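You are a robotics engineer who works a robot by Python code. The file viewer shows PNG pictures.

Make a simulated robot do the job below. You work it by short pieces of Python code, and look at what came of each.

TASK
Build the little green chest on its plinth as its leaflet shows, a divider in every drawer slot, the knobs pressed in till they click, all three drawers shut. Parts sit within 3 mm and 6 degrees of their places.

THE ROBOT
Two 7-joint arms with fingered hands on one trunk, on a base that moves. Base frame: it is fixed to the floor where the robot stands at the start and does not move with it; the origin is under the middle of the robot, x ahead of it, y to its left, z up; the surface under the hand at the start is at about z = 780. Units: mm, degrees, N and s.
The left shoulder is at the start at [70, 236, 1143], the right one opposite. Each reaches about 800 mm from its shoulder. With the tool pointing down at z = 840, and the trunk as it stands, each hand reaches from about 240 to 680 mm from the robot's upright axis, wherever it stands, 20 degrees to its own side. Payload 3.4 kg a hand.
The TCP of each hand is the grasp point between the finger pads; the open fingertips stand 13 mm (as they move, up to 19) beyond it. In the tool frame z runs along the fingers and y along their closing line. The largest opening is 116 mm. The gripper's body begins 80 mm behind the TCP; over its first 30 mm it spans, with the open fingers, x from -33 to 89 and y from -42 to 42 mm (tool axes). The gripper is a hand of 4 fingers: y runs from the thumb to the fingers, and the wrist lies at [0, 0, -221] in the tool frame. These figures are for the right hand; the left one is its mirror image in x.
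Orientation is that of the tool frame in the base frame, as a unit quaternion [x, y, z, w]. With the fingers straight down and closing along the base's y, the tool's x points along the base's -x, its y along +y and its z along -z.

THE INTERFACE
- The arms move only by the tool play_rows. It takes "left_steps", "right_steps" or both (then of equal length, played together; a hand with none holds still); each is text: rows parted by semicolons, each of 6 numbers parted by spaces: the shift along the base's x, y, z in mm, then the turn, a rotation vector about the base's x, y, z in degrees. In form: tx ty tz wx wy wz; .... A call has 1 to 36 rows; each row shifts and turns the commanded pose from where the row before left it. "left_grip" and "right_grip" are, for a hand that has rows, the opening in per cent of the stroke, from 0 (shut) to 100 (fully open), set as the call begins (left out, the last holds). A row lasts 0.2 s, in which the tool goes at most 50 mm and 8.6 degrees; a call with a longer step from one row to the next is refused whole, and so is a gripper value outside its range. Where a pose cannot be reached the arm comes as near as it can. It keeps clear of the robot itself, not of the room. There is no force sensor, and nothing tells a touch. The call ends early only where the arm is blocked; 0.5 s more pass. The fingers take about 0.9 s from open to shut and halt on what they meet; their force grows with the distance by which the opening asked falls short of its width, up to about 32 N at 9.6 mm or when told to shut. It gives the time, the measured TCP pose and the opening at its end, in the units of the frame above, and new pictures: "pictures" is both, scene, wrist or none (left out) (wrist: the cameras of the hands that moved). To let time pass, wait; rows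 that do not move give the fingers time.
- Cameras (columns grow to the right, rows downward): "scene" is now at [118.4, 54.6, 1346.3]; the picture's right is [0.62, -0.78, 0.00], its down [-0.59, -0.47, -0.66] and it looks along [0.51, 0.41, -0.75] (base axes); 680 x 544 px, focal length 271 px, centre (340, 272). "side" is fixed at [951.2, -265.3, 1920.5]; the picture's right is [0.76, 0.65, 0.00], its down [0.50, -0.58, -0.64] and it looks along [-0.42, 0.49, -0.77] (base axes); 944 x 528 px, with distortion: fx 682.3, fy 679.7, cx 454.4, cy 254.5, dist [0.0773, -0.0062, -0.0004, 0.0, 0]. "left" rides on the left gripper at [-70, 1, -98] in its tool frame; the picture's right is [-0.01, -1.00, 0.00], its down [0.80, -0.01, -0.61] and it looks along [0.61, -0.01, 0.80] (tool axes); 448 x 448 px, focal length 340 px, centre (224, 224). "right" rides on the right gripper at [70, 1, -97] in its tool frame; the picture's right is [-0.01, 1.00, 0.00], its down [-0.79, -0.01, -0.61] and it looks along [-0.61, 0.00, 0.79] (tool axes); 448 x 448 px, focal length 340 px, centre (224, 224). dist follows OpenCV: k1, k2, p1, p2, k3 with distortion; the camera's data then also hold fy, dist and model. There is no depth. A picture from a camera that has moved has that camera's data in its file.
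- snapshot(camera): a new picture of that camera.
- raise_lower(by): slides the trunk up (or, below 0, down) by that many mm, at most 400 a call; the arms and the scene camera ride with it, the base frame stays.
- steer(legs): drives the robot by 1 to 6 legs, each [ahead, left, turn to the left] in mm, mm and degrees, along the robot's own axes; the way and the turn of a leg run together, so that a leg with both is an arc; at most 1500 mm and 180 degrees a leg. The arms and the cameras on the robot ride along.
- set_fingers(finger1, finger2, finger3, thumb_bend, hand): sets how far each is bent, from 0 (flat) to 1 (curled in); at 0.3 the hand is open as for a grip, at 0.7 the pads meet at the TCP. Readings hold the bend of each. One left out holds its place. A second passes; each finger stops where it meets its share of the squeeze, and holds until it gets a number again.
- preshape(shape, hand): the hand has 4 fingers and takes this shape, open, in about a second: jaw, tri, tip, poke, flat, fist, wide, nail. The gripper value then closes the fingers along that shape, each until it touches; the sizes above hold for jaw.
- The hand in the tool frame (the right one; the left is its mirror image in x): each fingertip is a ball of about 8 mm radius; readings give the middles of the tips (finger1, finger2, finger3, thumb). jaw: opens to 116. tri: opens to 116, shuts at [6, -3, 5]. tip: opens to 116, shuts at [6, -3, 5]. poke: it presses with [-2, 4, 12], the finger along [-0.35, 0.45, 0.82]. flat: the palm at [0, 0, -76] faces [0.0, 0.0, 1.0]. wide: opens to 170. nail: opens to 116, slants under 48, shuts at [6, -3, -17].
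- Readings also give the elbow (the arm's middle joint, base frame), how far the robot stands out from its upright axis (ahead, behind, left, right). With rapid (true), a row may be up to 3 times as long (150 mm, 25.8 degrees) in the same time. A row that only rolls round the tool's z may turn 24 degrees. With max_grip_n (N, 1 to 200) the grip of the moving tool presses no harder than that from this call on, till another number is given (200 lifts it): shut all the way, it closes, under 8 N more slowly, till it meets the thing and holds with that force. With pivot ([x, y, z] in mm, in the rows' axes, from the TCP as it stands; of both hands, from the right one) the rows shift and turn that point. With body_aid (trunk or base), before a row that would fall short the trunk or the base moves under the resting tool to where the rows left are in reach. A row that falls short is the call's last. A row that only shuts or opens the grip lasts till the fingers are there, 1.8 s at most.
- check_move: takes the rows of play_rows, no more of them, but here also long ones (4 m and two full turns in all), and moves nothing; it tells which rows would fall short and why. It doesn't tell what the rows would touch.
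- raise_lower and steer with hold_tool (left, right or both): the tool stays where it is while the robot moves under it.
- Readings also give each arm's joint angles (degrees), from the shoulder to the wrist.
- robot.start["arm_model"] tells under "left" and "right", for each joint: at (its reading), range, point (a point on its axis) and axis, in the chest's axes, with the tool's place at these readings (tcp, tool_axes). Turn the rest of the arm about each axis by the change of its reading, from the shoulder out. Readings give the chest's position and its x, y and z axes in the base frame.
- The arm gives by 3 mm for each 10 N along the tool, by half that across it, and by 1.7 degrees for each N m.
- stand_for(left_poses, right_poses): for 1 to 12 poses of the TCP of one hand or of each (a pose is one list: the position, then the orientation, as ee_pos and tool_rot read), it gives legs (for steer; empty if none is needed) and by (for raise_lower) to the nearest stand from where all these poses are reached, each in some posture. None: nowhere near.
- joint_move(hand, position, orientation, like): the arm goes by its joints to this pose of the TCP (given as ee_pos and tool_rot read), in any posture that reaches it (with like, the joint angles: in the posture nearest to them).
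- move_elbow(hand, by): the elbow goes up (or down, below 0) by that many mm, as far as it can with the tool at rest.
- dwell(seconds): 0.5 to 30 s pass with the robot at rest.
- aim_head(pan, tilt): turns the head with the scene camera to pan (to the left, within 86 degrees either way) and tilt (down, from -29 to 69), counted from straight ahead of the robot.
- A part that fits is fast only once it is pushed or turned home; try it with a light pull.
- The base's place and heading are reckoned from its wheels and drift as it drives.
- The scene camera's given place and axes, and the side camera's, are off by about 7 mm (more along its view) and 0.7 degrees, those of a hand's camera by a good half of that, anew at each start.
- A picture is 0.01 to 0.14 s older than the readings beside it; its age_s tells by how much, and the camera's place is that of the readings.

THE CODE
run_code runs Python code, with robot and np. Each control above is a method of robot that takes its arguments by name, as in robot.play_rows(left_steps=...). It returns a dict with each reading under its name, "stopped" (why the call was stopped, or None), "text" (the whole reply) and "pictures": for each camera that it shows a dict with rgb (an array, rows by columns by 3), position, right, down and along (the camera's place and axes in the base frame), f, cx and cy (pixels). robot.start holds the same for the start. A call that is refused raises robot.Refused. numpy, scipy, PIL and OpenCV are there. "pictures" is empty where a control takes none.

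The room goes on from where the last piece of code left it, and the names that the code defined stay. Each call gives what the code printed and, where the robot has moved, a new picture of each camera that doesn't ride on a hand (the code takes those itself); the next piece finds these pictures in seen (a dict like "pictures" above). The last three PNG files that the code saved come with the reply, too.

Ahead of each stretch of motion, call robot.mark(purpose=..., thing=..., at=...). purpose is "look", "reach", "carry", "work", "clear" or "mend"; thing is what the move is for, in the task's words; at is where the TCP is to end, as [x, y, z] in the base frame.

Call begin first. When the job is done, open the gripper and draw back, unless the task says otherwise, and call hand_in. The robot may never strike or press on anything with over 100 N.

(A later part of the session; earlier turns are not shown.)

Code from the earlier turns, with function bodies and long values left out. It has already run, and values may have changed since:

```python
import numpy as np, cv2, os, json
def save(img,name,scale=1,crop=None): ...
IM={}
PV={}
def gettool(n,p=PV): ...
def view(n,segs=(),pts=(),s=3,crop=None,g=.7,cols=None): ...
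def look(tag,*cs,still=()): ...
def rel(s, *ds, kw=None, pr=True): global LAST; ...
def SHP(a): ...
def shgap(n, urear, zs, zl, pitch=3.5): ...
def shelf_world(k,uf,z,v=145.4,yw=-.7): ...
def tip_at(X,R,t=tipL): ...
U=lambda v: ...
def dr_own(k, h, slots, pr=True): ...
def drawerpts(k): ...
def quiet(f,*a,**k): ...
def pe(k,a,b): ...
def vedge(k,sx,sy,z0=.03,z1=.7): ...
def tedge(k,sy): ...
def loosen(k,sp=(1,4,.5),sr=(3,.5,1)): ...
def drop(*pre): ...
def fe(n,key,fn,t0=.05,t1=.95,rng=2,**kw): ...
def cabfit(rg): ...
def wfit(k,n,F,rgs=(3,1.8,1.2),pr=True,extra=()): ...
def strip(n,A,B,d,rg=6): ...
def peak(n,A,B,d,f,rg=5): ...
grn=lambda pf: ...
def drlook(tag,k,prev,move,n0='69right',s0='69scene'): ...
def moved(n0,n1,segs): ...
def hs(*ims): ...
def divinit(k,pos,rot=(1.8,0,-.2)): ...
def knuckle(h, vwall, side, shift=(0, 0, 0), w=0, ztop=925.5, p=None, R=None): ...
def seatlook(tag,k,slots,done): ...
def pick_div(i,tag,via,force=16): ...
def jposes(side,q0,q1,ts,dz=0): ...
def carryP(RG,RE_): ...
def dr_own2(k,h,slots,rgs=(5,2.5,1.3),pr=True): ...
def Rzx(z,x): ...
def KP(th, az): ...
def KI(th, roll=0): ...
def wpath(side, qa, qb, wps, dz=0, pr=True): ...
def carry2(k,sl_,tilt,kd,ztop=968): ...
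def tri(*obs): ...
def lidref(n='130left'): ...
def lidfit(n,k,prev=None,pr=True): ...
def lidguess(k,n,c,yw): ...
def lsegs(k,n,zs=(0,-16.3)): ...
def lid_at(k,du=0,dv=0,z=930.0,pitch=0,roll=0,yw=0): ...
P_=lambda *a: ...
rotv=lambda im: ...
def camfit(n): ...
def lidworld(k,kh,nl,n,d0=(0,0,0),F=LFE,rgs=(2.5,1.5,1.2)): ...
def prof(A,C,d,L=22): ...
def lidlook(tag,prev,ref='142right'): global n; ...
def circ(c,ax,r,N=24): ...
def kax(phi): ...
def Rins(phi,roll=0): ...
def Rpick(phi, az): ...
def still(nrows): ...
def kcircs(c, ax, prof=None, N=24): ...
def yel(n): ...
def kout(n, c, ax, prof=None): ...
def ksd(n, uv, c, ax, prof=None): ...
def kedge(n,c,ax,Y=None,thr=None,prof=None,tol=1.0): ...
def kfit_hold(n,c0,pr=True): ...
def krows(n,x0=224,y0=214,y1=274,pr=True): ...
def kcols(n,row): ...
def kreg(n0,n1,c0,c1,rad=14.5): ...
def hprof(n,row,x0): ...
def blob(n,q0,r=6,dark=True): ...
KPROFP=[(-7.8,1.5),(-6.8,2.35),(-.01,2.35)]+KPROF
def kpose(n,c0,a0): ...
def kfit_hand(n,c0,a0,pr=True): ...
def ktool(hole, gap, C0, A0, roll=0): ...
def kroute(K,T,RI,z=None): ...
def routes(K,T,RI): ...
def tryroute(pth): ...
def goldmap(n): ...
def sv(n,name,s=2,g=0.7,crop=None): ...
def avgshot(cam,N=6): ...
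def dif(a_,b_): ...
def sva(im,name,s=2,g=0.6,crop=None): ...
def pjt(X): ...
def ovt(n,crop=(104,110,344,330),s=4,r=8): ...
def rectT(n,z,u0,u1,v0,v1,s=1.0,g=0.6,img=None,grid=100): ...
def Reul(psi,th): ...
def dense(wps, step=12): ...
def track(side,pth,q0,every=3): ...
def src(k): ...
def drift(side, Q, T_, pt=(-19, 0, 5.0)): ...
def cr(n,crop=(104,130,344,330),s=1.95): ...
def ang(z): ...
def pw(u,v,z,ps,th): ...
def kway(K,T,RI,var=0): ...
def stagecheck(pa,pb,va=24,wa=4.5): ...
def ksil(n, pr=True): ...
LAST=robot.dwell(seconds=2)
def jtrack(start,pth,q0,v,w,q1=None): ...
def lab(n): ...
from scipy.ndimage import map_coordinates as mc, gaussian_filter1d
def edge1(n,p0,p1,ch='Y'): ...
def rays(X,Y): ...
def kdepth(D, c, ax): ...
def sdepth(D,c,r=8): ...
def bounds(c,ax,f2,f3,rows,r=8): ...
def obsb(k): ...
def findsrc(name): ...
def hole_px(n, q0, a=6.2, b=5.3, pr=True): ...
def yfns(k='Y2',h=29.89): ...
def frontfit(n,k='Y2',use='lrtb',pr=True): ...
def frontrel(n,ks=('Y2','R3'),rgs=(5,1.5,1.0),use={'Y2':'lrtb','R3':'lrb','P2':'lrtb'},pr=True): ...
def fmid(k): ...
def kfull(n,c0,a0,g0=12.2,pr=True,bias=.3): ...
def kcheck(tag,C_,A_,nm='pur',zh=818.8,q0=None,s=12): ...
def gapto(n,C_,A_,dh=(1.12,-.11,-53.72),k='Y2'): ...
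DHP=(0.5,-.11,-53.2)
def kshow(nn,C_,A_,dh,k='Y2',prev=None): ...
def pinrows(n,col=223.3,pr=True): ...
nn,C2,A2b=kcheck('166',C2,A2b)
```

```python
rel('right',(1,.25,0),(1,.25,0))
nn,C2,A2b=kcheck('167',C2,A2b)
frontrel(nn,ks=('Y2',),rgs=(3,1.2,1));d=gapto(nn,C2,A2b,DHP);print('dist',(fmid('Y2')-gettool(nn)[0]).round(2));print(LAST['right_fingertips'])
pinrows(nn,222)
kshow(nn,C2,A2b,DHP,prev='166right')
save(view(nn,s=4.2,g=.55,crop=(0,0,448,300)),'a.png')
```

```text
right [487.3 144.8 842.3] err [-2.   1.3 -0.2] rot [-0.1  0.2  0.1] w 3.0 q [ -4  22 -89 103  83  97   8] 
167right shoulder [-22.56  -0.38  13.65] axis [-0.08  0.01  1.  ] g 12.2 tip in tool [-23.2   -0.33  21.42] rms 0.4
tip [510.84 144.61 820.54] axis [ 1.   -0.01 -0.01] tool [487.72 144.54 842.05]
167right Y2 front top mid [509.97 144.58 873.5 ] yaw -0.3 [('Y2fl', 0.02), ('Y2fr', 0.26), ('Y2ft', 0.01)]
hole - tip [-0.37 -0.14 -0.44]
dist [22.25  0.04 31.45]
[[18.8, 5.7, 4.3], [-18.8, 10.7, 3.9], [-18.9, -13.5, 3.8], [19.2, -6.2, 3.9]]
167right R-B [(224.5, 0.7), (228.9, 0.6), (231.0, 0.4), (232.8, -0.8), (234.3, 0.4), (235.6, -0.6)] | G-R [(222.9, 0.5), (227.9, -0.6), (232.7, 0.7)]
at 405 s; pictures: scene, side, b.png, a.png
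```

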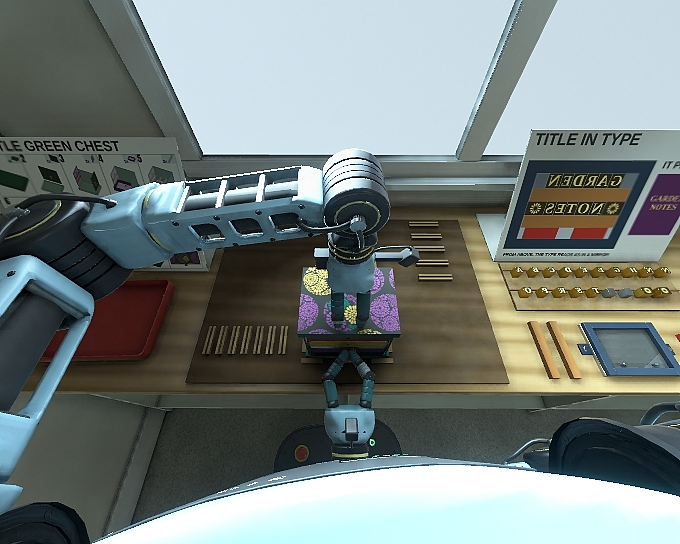

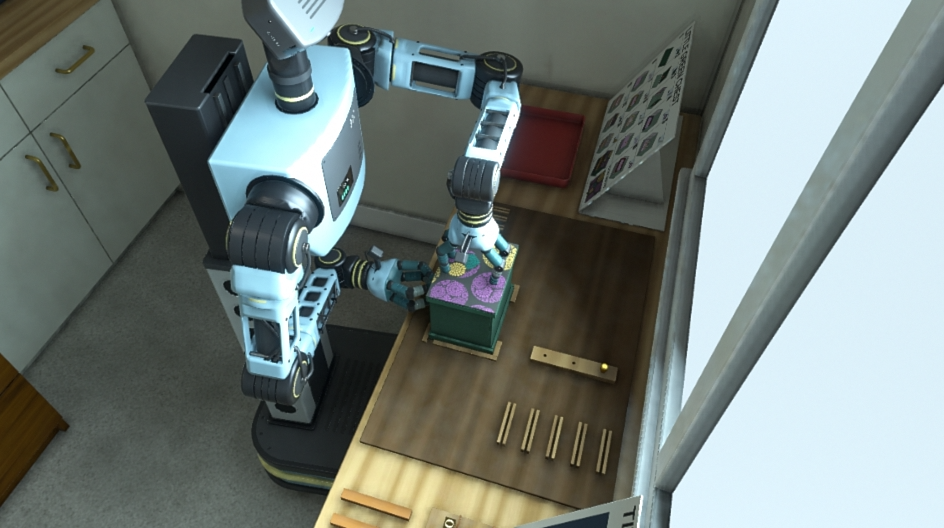

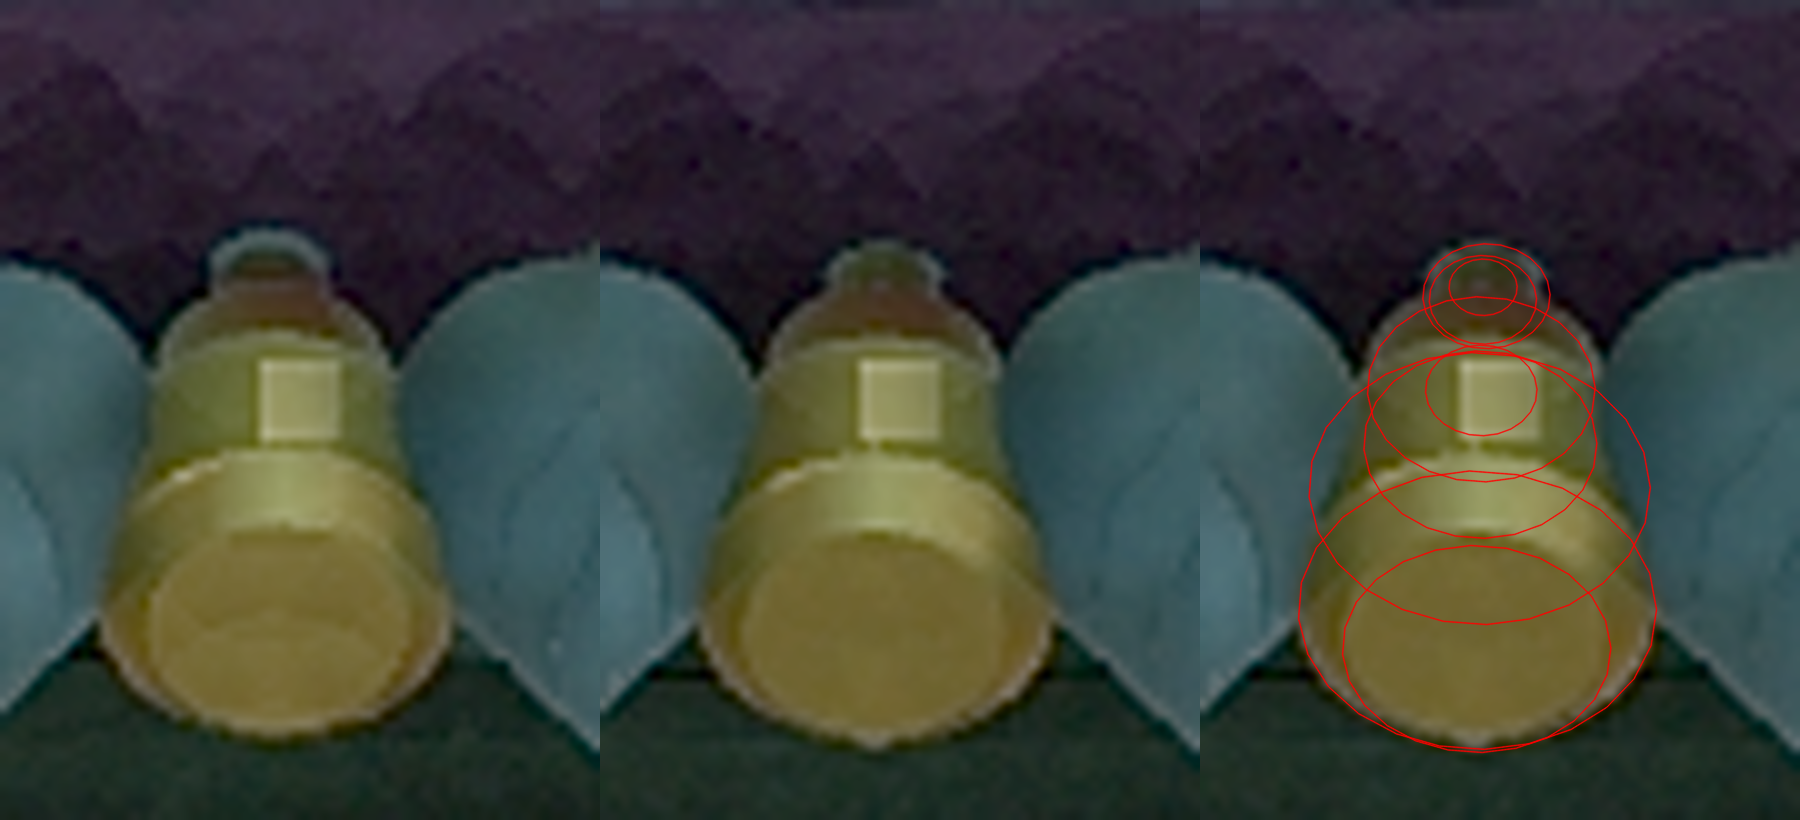

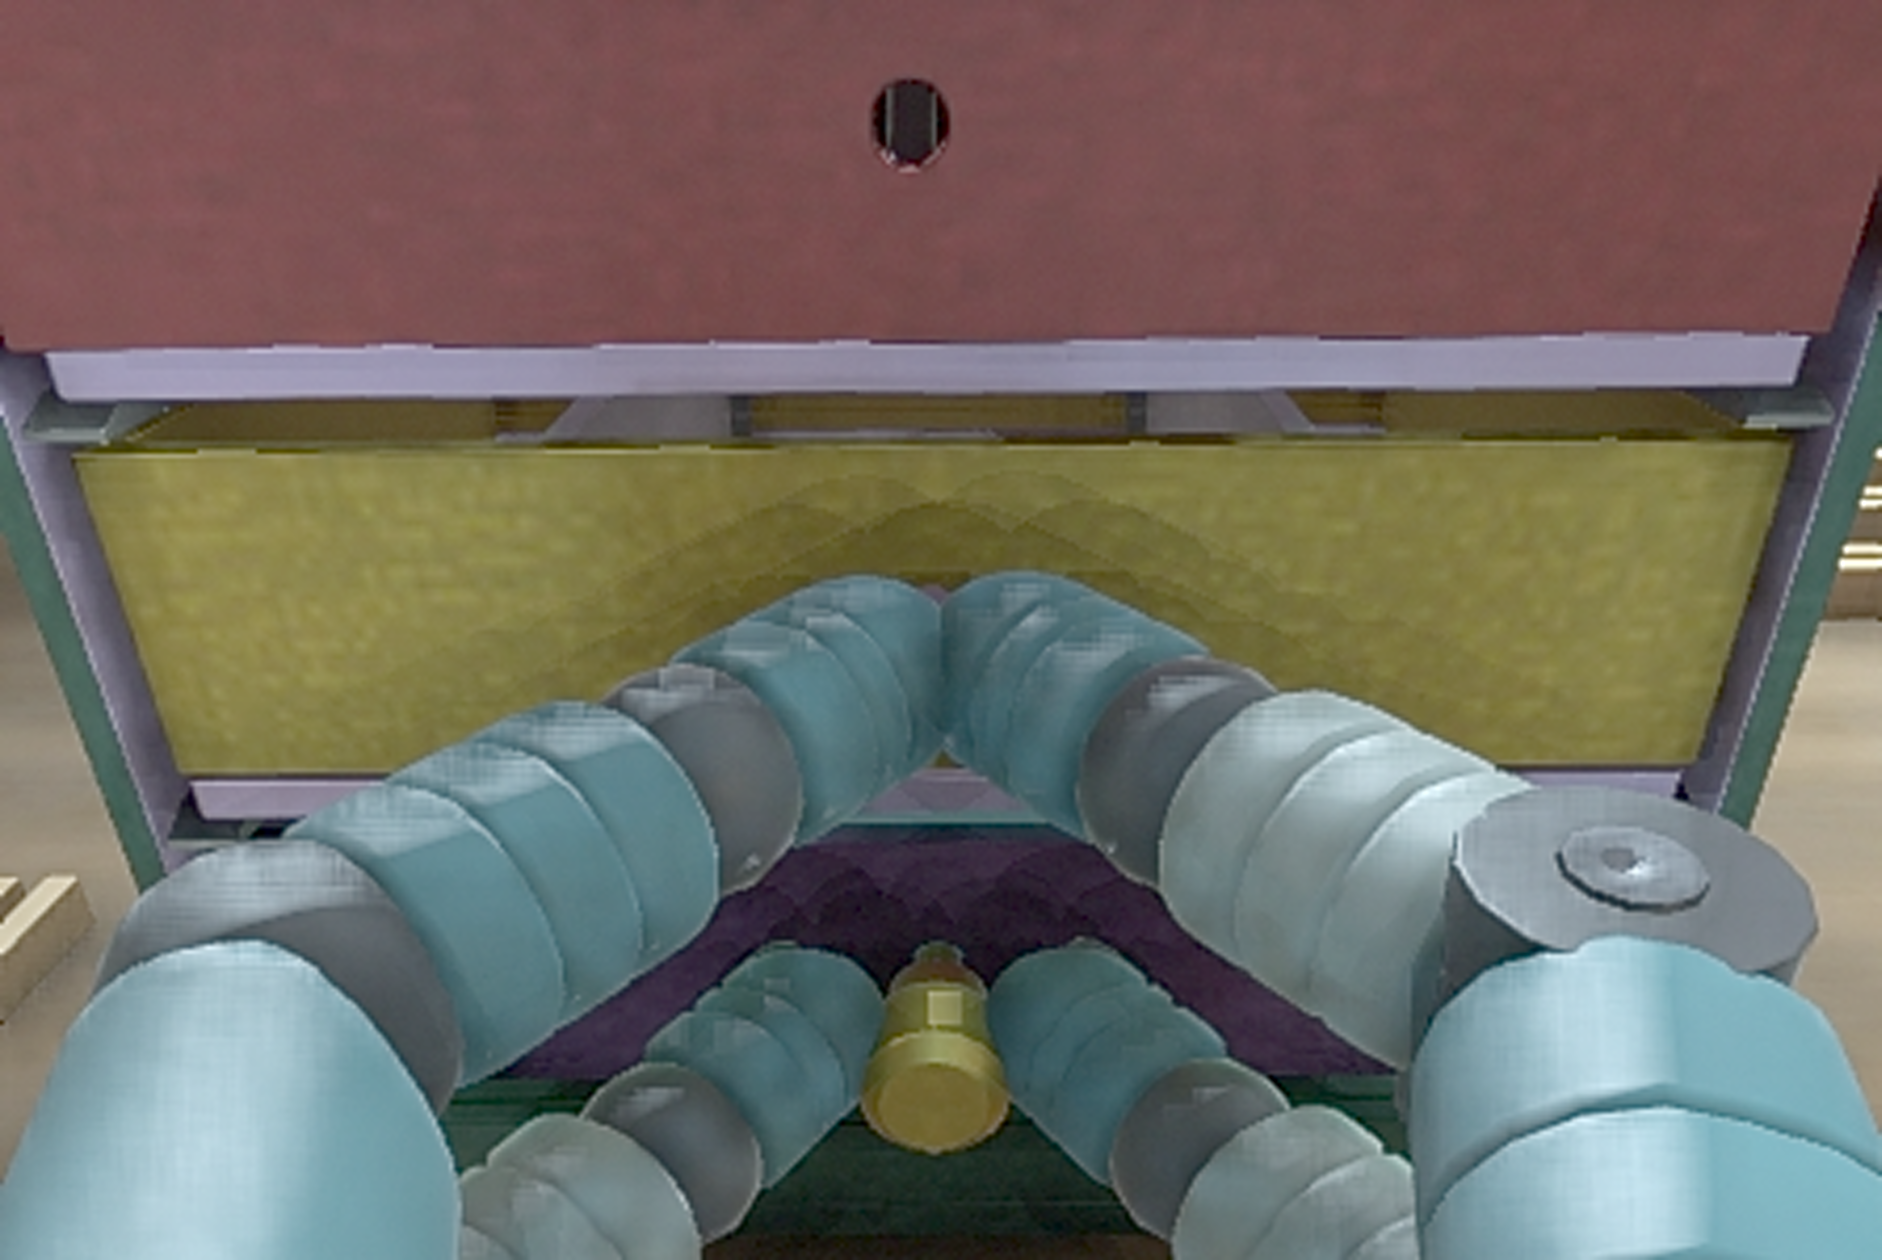

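```python
rel('right',(1.2,0,0),(1.2,0,0),(1.1,0,0))
nn,C2,A2b=kcheck('168',C2,A2b)
frontrel(nn,ks=('Y2',),rgs=(5,1.2,1));d=gapto(nn,C2,A2b,DHP);print('dist',(fmid('Y2')-gettool(nn)[0]).round(2));print(LAST['right_fingertips'])
pinrows(nn,222)
kshow(nn,C2,A2b,DHP,prev='167right')
save(view(nn,[f(PV) for f in yfns('Y2').values()],s=4.2,g=.55,crop=(0,0,448,300)),'a.png')
```

```text
right [491.  144.  841.9] err [-1.8  0.4 -0.6] rot [-0.1  0.3 -0. ] w 3.1 q [ -4  22 -89 103  84  97   8] 
168right shoulder [-22.92  -0.44  13.07] axis [-0.08  0.01  1.  ] g 12.07 tip in tool [-23.56  -0.4   20.84] rms 0.67
tip [513.63 144.88 819.21] axis [ 1.   -0.01 -0.01] tool [491.14 144.69 841.21]
168right Y2 front top mid [511.15 144.89 872.99] yaw -0.46 [('Y2fl', 0.18), ('Y2fr', 0.12), ('Y2ft', 0.05)]
hole - tip [-1.98 -0.1   0.37]
dist [20.01  0.2  31.78]
[[18.8, 5.7, 4.3], [-18.8, 10.7, 3.9], [-18.9, -13.5, 3.8], [19.2, -6.2, 3.9]]
168right R-B [(226.6, 0.6), (231.3, 0.4), (235.9, -0.4), (237.7, 0.3)] | G-R [(225.7, 0.4)]
at 409 s; pictures: scene, side, b.png, a.png
```

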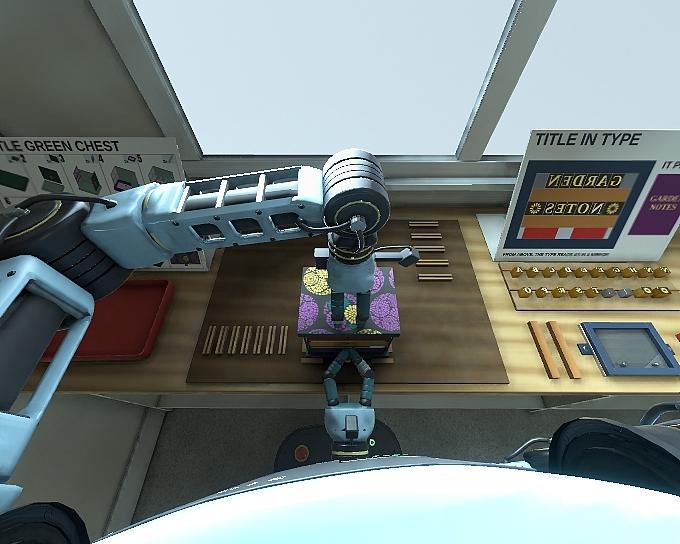

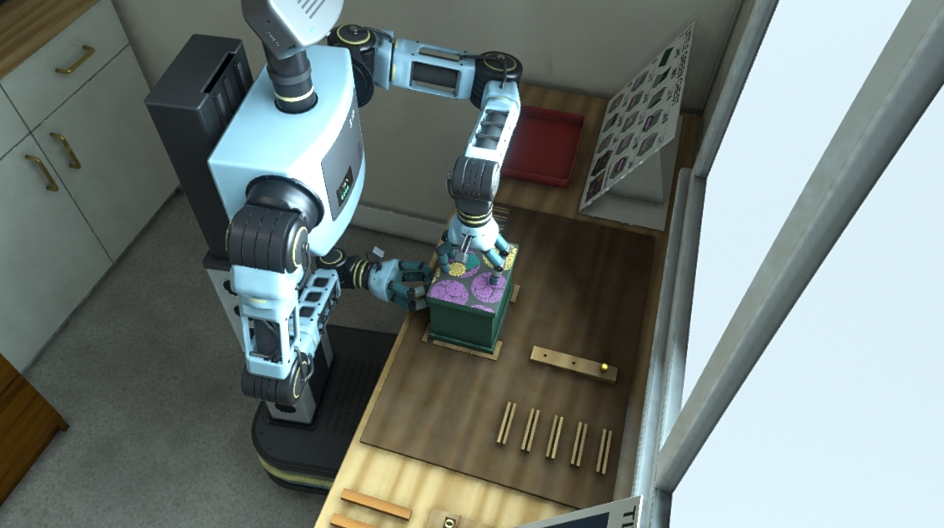

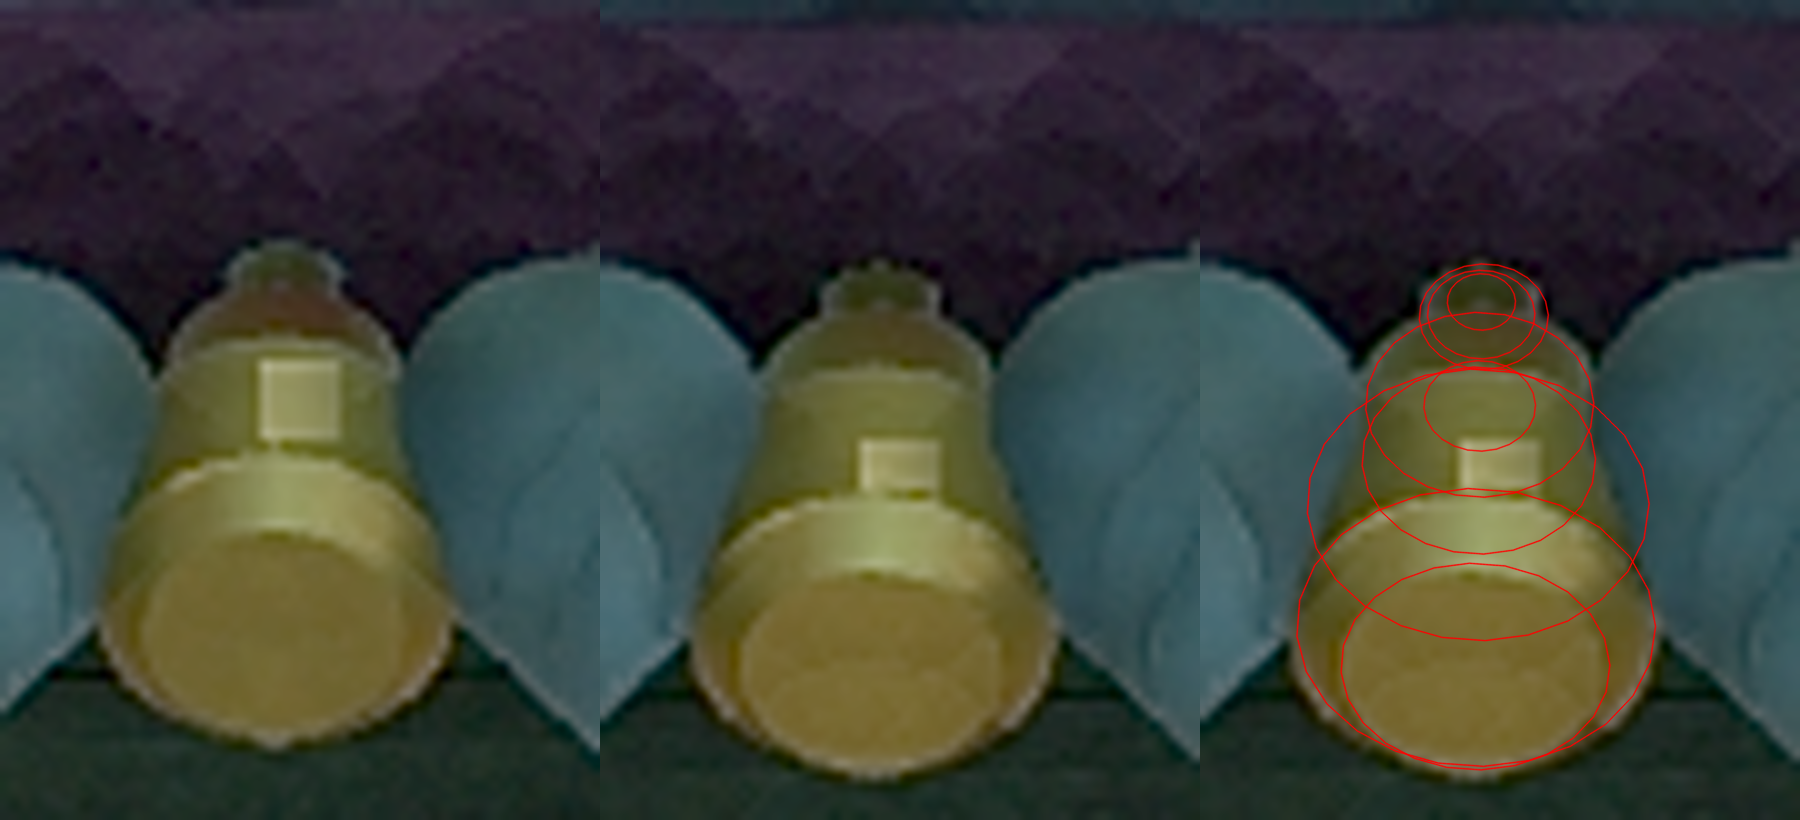

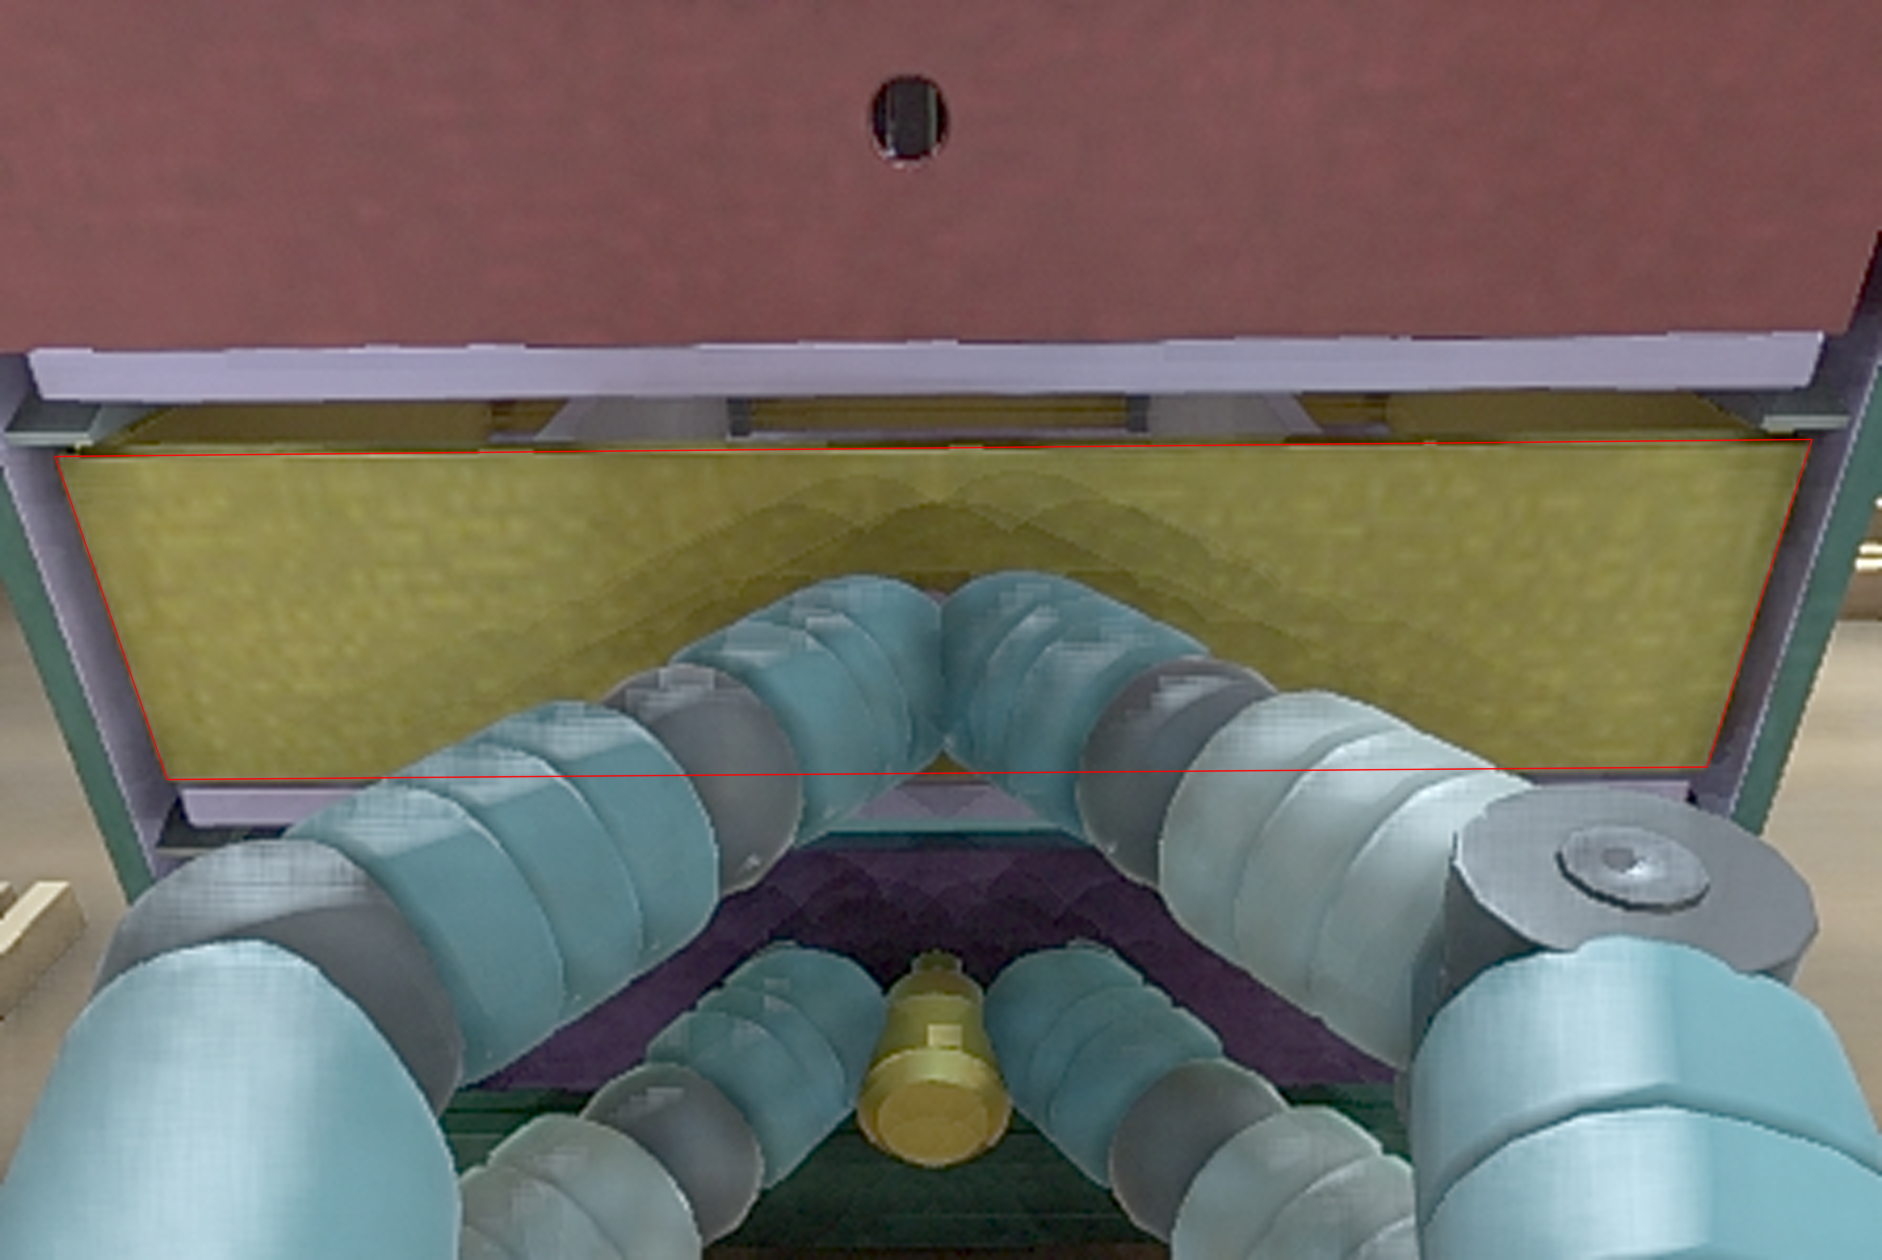

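```python
def vprof(n,cols,y0,y1,ch='L',thr=.004):
    im=IM[n]['rgb'].astype(np.float32);ys=np.arange(y0,y1,.05)
    A={'L':np.log(im.sum(2)+20),'RB':(im[...,0]-im[...,2])/(im.sum(2)+30),'GR':(im[...,1]-im[...,0])/(im.sum(2)+30)}[ch]
    v=np.mean([mc(A,[ys,np.full(len(ys),c)],order=3) for c in cols],0);g=gaussian_filter1d(v,10,order=1)*2
    return [(round(float(ys[i]),2),round(float(g[i]*100),1)) for i in range(1,len(g)-1) if abs(g[i])>thr and abs(g[i])>=abs(g[i-1]) and abs(g[i])>abs(g[i+1])]
for k in ['%dright'%i for i in range(162,169)]:
    print(k,'top L',vprof(k,np.arange(214,234),183,206,thr=.015),'GR',vprof(k,np.arange(214,234),183,206,'GR',thr=.006))
    print('     bottom GR',vprof(k,np.arange(135,146),243,275,'GR',thr=.005),'L',vprof(k,np.arange(128,138),250,278,thr=.012))
    print('     knob L',vprof(k,np.arange(218,221),229,282,thr=.02))
ims=[view(k,s=6.2,crop=(198,185,248,285),g=.45) for k in ['%dright'%i for i in range(163,169)]]
save(hs(*ims),'a.png')
```

```text
162right top L [(186.5, -8.6)] GR [(187.85, -0.8)]
     bottom GR [(248.0, 0.6)] L [(252.0, -3.7), (253.65, 4.4), (258.55, -1.6), (264.65, 9.2), (266.7, -1.4), (274.65, 1.4)]
     knob L [(232.0, 4.1), (243.6, 4.0), (251.5, -4.1), (272.1, -9.7)]
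163right top L [(191.5, -9.1)] GR [(188.65, 0.6), (191.4, 0.6), (192.85, -0.8)]
     bottom GR [(252.45, 0.6)] L [(252.55, 4.4), (256.85, -4.1), (258.6, 3.9), (262.3, -3.0), (264.05, 7.9), (266.85, -1.2), (274.65, 1.4)]
     knob L [(232.5, 6.9), (234.05, -2.1), (243.25, 6.4), (250.7, -2.9), (271.75, -10.0)]
164right top L [(189.75, -6.6), (193.3, -1.7), (194.7, 1.9)] GR [(186.7, 0.6)]
     bottom GR [(251.0, 0.7)] L [(250.6, 3.1), (254.3, -5.8), (255.75, 4.4), (264.65, 7.6), (266.7, -1.3), (274.6, 1.4)]
     knob L [(232.4, 5.8), (243.95, 3.2), (251.6, -3.0), (272.15, -9.1)]
165right top L [(193.55, -9.0), (197.2, -2.1), (198.6, 4.3)] GR [(194.9, -0.7)]
     bottom GR [(254.85, 0.7)] L [(254.0, 1.3), (257.45, -2.3), (263.05, -1.7), (264.7, 10.1), (274.6, 1.5)]
     knob L [(232.45, 6.0), (244.4, 4.4), (251.7, -3.2), (272.3, -9.1)]
166right top L [(184.65, -1.7), (194.5, -8.9), (198.65, 3.0)] GR [(191.55, 0.6), (195.9, -0.8)]
     bottom GR [(255.85, 0.7)] L [(256.9, -1.6), (259.35, 2.0), (260.6, -2.2), (262.95, -1.5), (264.7, 10.1), (274.6, 1.4)]
     knob L [(232.75, 4.5), (244.5, 5.0), (252.45, -3.2), (272.75, -8.4)]
167right top L [(185.65, -1.6), (195.5, -9.5), (200.2, 1.7)] GR [(196.85, -0.8)]
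     bottom GR [] L [(253.65, -1.3), (257.35, -1.3), (260.2, -2.4), (261.55, 3.3), (262.9, -2.6), (264.65, 11.3), (274.6, 1.4)]
     knob L [(233.45, 6.9), (245.2, 3.6), (252.85, -3.0), (273.4, -8.4)]
168right top L [(185.25, -1.7), (186.7, 3.4), (197.4, -9.3), (202.25, 2.3)] GR []
     bottom GR [] L [(258.7, -4.2), (262.65, -2.4), (264.65, 12.4), (274.5, 1.3)]
     knob L [(230.4, 2.4), (236.4, 5.0), (249.2, 3.9), (256.75, -3.0), (274.95, 2.1), (276.7, -9.6)]
at 409 s; pictures: a.png
```

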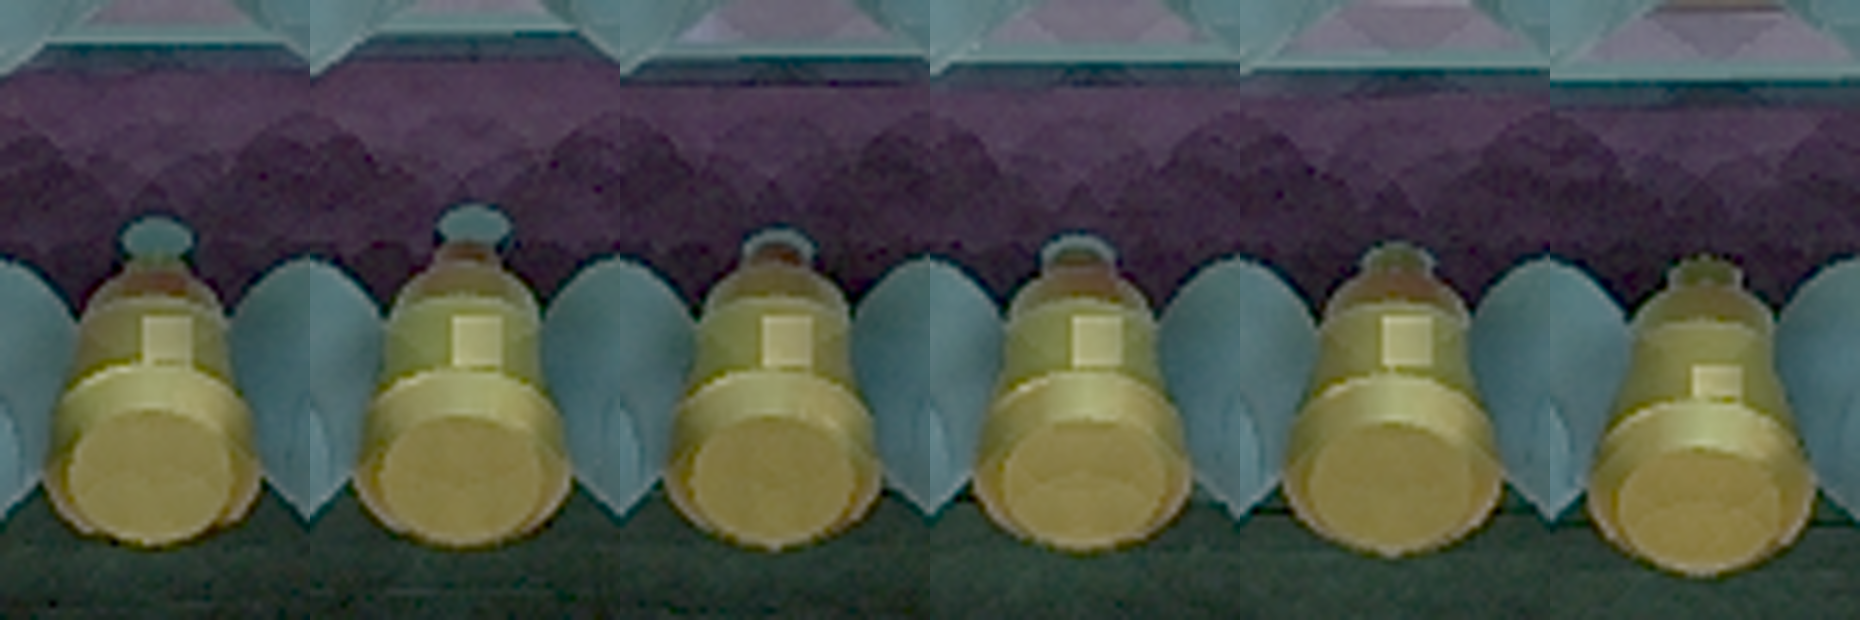

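```python
def kstate(tag,prev=None,k='Y2',rg=4):
    look(tag,'right');n=tag+'right'
    frontrel(n,ks=(k,),rgs=(rg,1.2,1),pr=False);print(n,'dist',(fmid(k)-gettool(n)[0]).round(2),'tool',gettool(n)[0].round(1),'tips',LAST['right_fingertips'])
    print(' top',vprof(n,np.arange(214,234),186,215,thr=.015));print(' knob',vprof(n,np.arange(218,221),224,290,thr=.02))
    ims=[view(q,s=8,crop=(186,190,262,295),g=.5) for q in ((prev or [])+[n])]
    save(hs(*ims),'b.png');return n
rel('right',(0,0,0),(0,0,0),kw=dict(max_grip_n=20))
nn=kstate('169',['168right'])
```

```text
right [491.4 144.1 842.1] err [-1.4  0.6 -0.4] rot [-0.1  0.2  0. ] w 3.8 q [ -4  22 -89 103  84  97   8] 
169right dist [19.45  0.19 31.56] tool [491.7 144.7 841.4] tips [[19.0, 5.0, 3.4], [-19.1, 9.8, 3.7], [-18.7, -11.6, 3.4], [19.0, -5.6, 3.4]]
 top [(187.65, 1.6), (198.45, -9.1), (203.4, 1.7)]
 knob [(228.05, 2.3), (231.5, 4.8), (238.5, 6.0), (251.55, 5.9), (259.5, -4.8), (278.65, -8.4)]
at 410 s; pictures: scene, side, b.png
```

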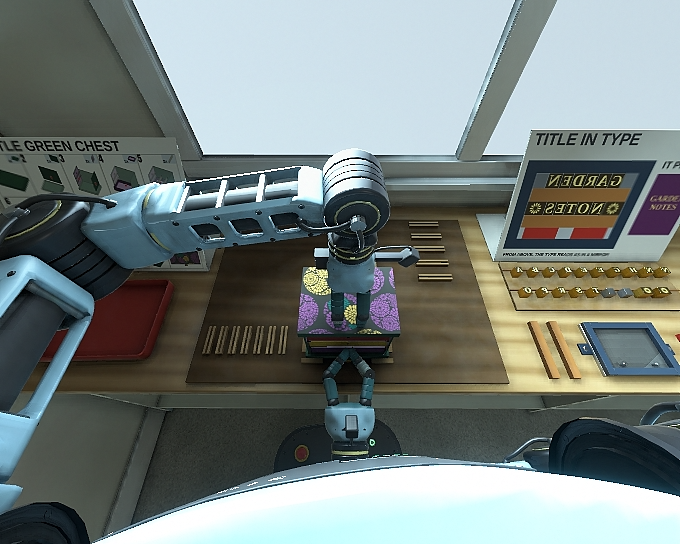

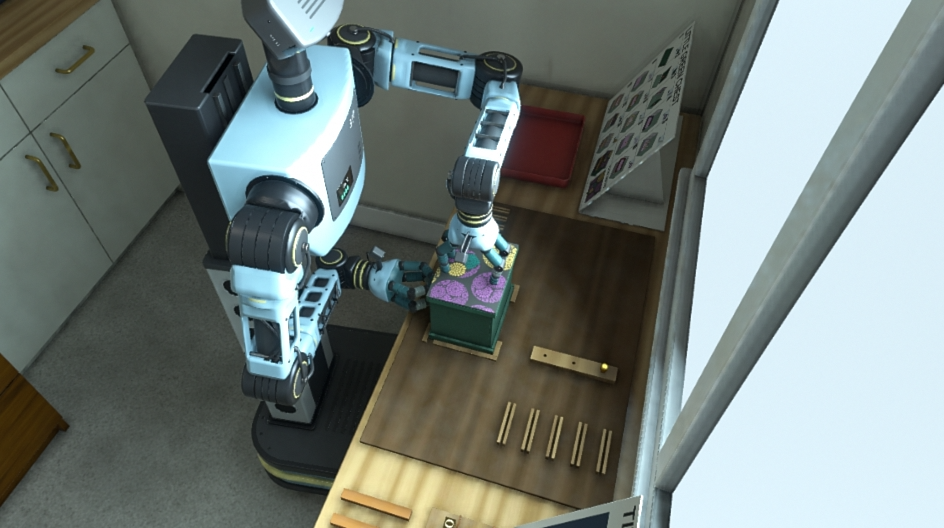

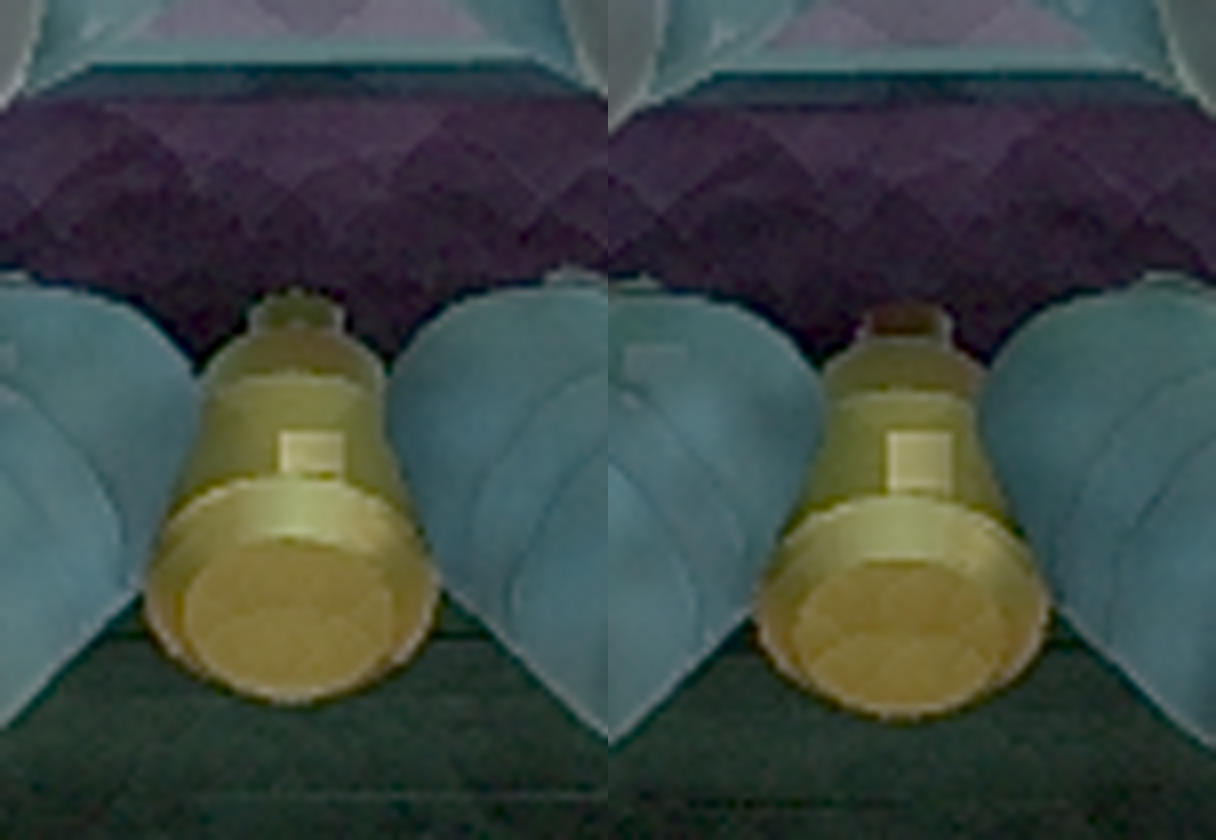

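```python
rel('right',(1,0,-.1),(1,0,-.1))
nn=kstate('170',['168right','169right'])
```

```text
right [490.1 145.6 841.4] err [-4.6  2.1 -0.9] rot [-0.1  0.2  0. ] w 3.8 q [ -4  22 -88 102  84  97   8] 
170right dist [19.14 -0.22 32.24] tool [491.  144.8 841.2] tips [[19.0, 5.0, 3.4], [-19.1, 9.8, 3.7], [-18.7, -11.6, 3.4], [19.2, -4.9, 3.1]]
 top [(186.7, 1.7), (197.45, -9.1)]
 knob [(226.2, -2.2), (227.6, 2.2), (229.4, 3.1), (231.6, 4.0), (238.95, 3.7), (252.65, 4.8), (260.55, -4.0), (279.2, -6.8)]
at 411 s; pictures: scene, side, b.png
```

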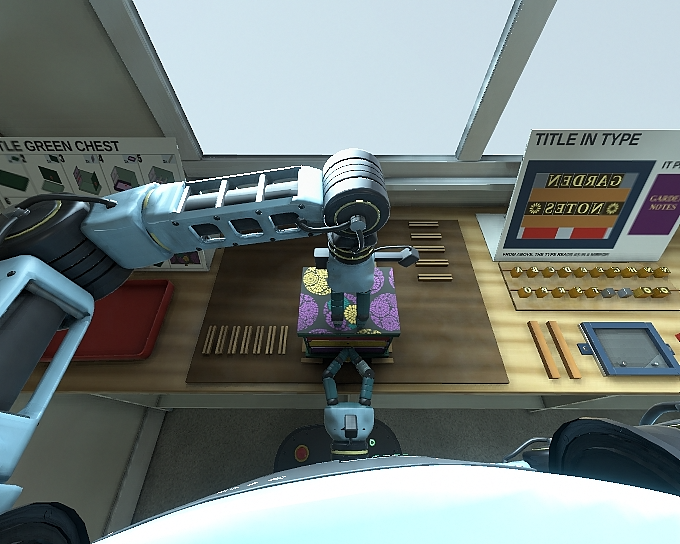

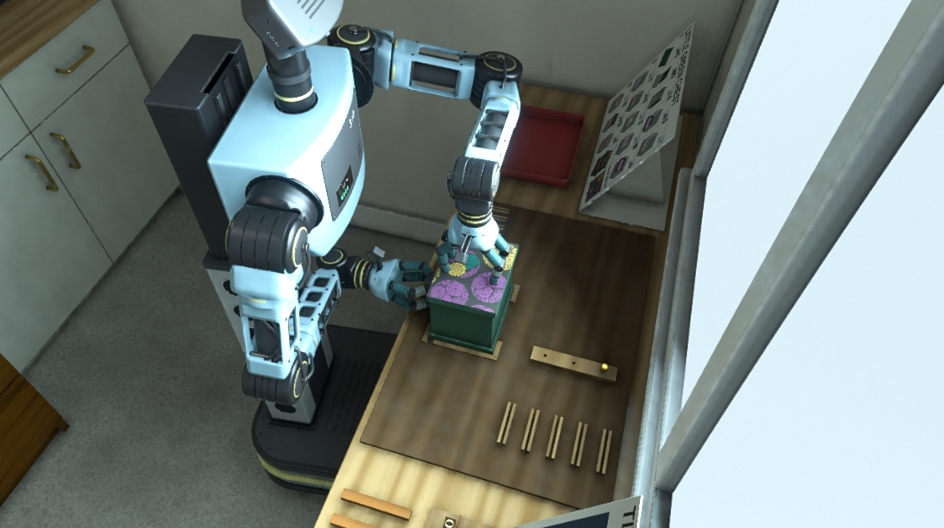

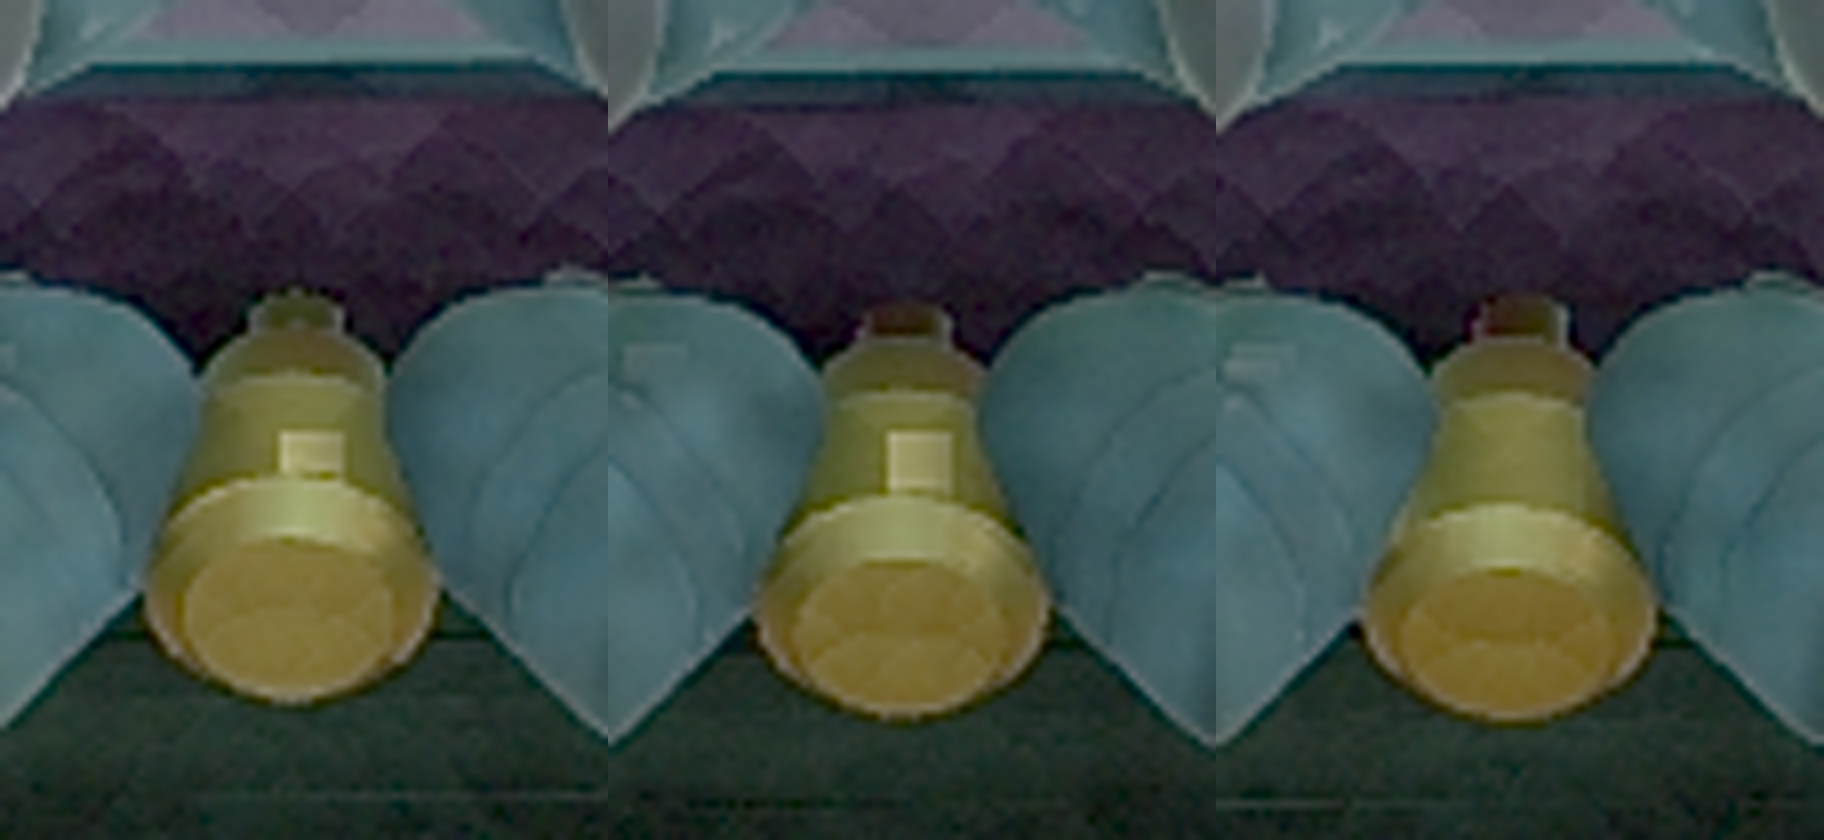

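```python
rel('right',(-2,0,.4),(-2,0,.4),(-1.6,0,0))
nn=kstate('171',['169right','170right'])
print(vprof(nn,np.arange(135,146),243,275,'GR',thr=.004),vprof(nn,np.arange(128,138),250,278,thr=.012))
save(hs(*[view(k,s=5,crop=(100,185,225,290),g=.45) for k in ('167right','170right','171right')]),'a.png')
```

```text
right [489.9 144.8 841.6] err [ 0.7  1.3 -1.5] rot [-0.1  0.   0.1] w 3.8 q [ -4  22 -89 103  83  97   8] 
171right dist [21.92  0.29 31.17] tool [489.5 144.8 842.2] tips [[19.0, 5.0, 3.4], [-19.1, 9.8, 3.7], [-18.7, -11.6, 3.4], [19.2, -4.9, 3.1]]
 top [(186.7, -2.1), (198.6, -9.5)]
 knob [(228.45, 3.7), (231.5, 3.1), (237.75, 4.5), (250.6, 4.0), (258.5, -3.2), (278.2, -10.3), (279.9, 2.9)]
[(262.0, 0.4)] [(260.9, -6.4), (262.4, 5.4), (263.65, -5.9), (265.35, 13.7), (274.45, 1.2)]
at 412 s; pictures: scene, side, b.png, a.png
```

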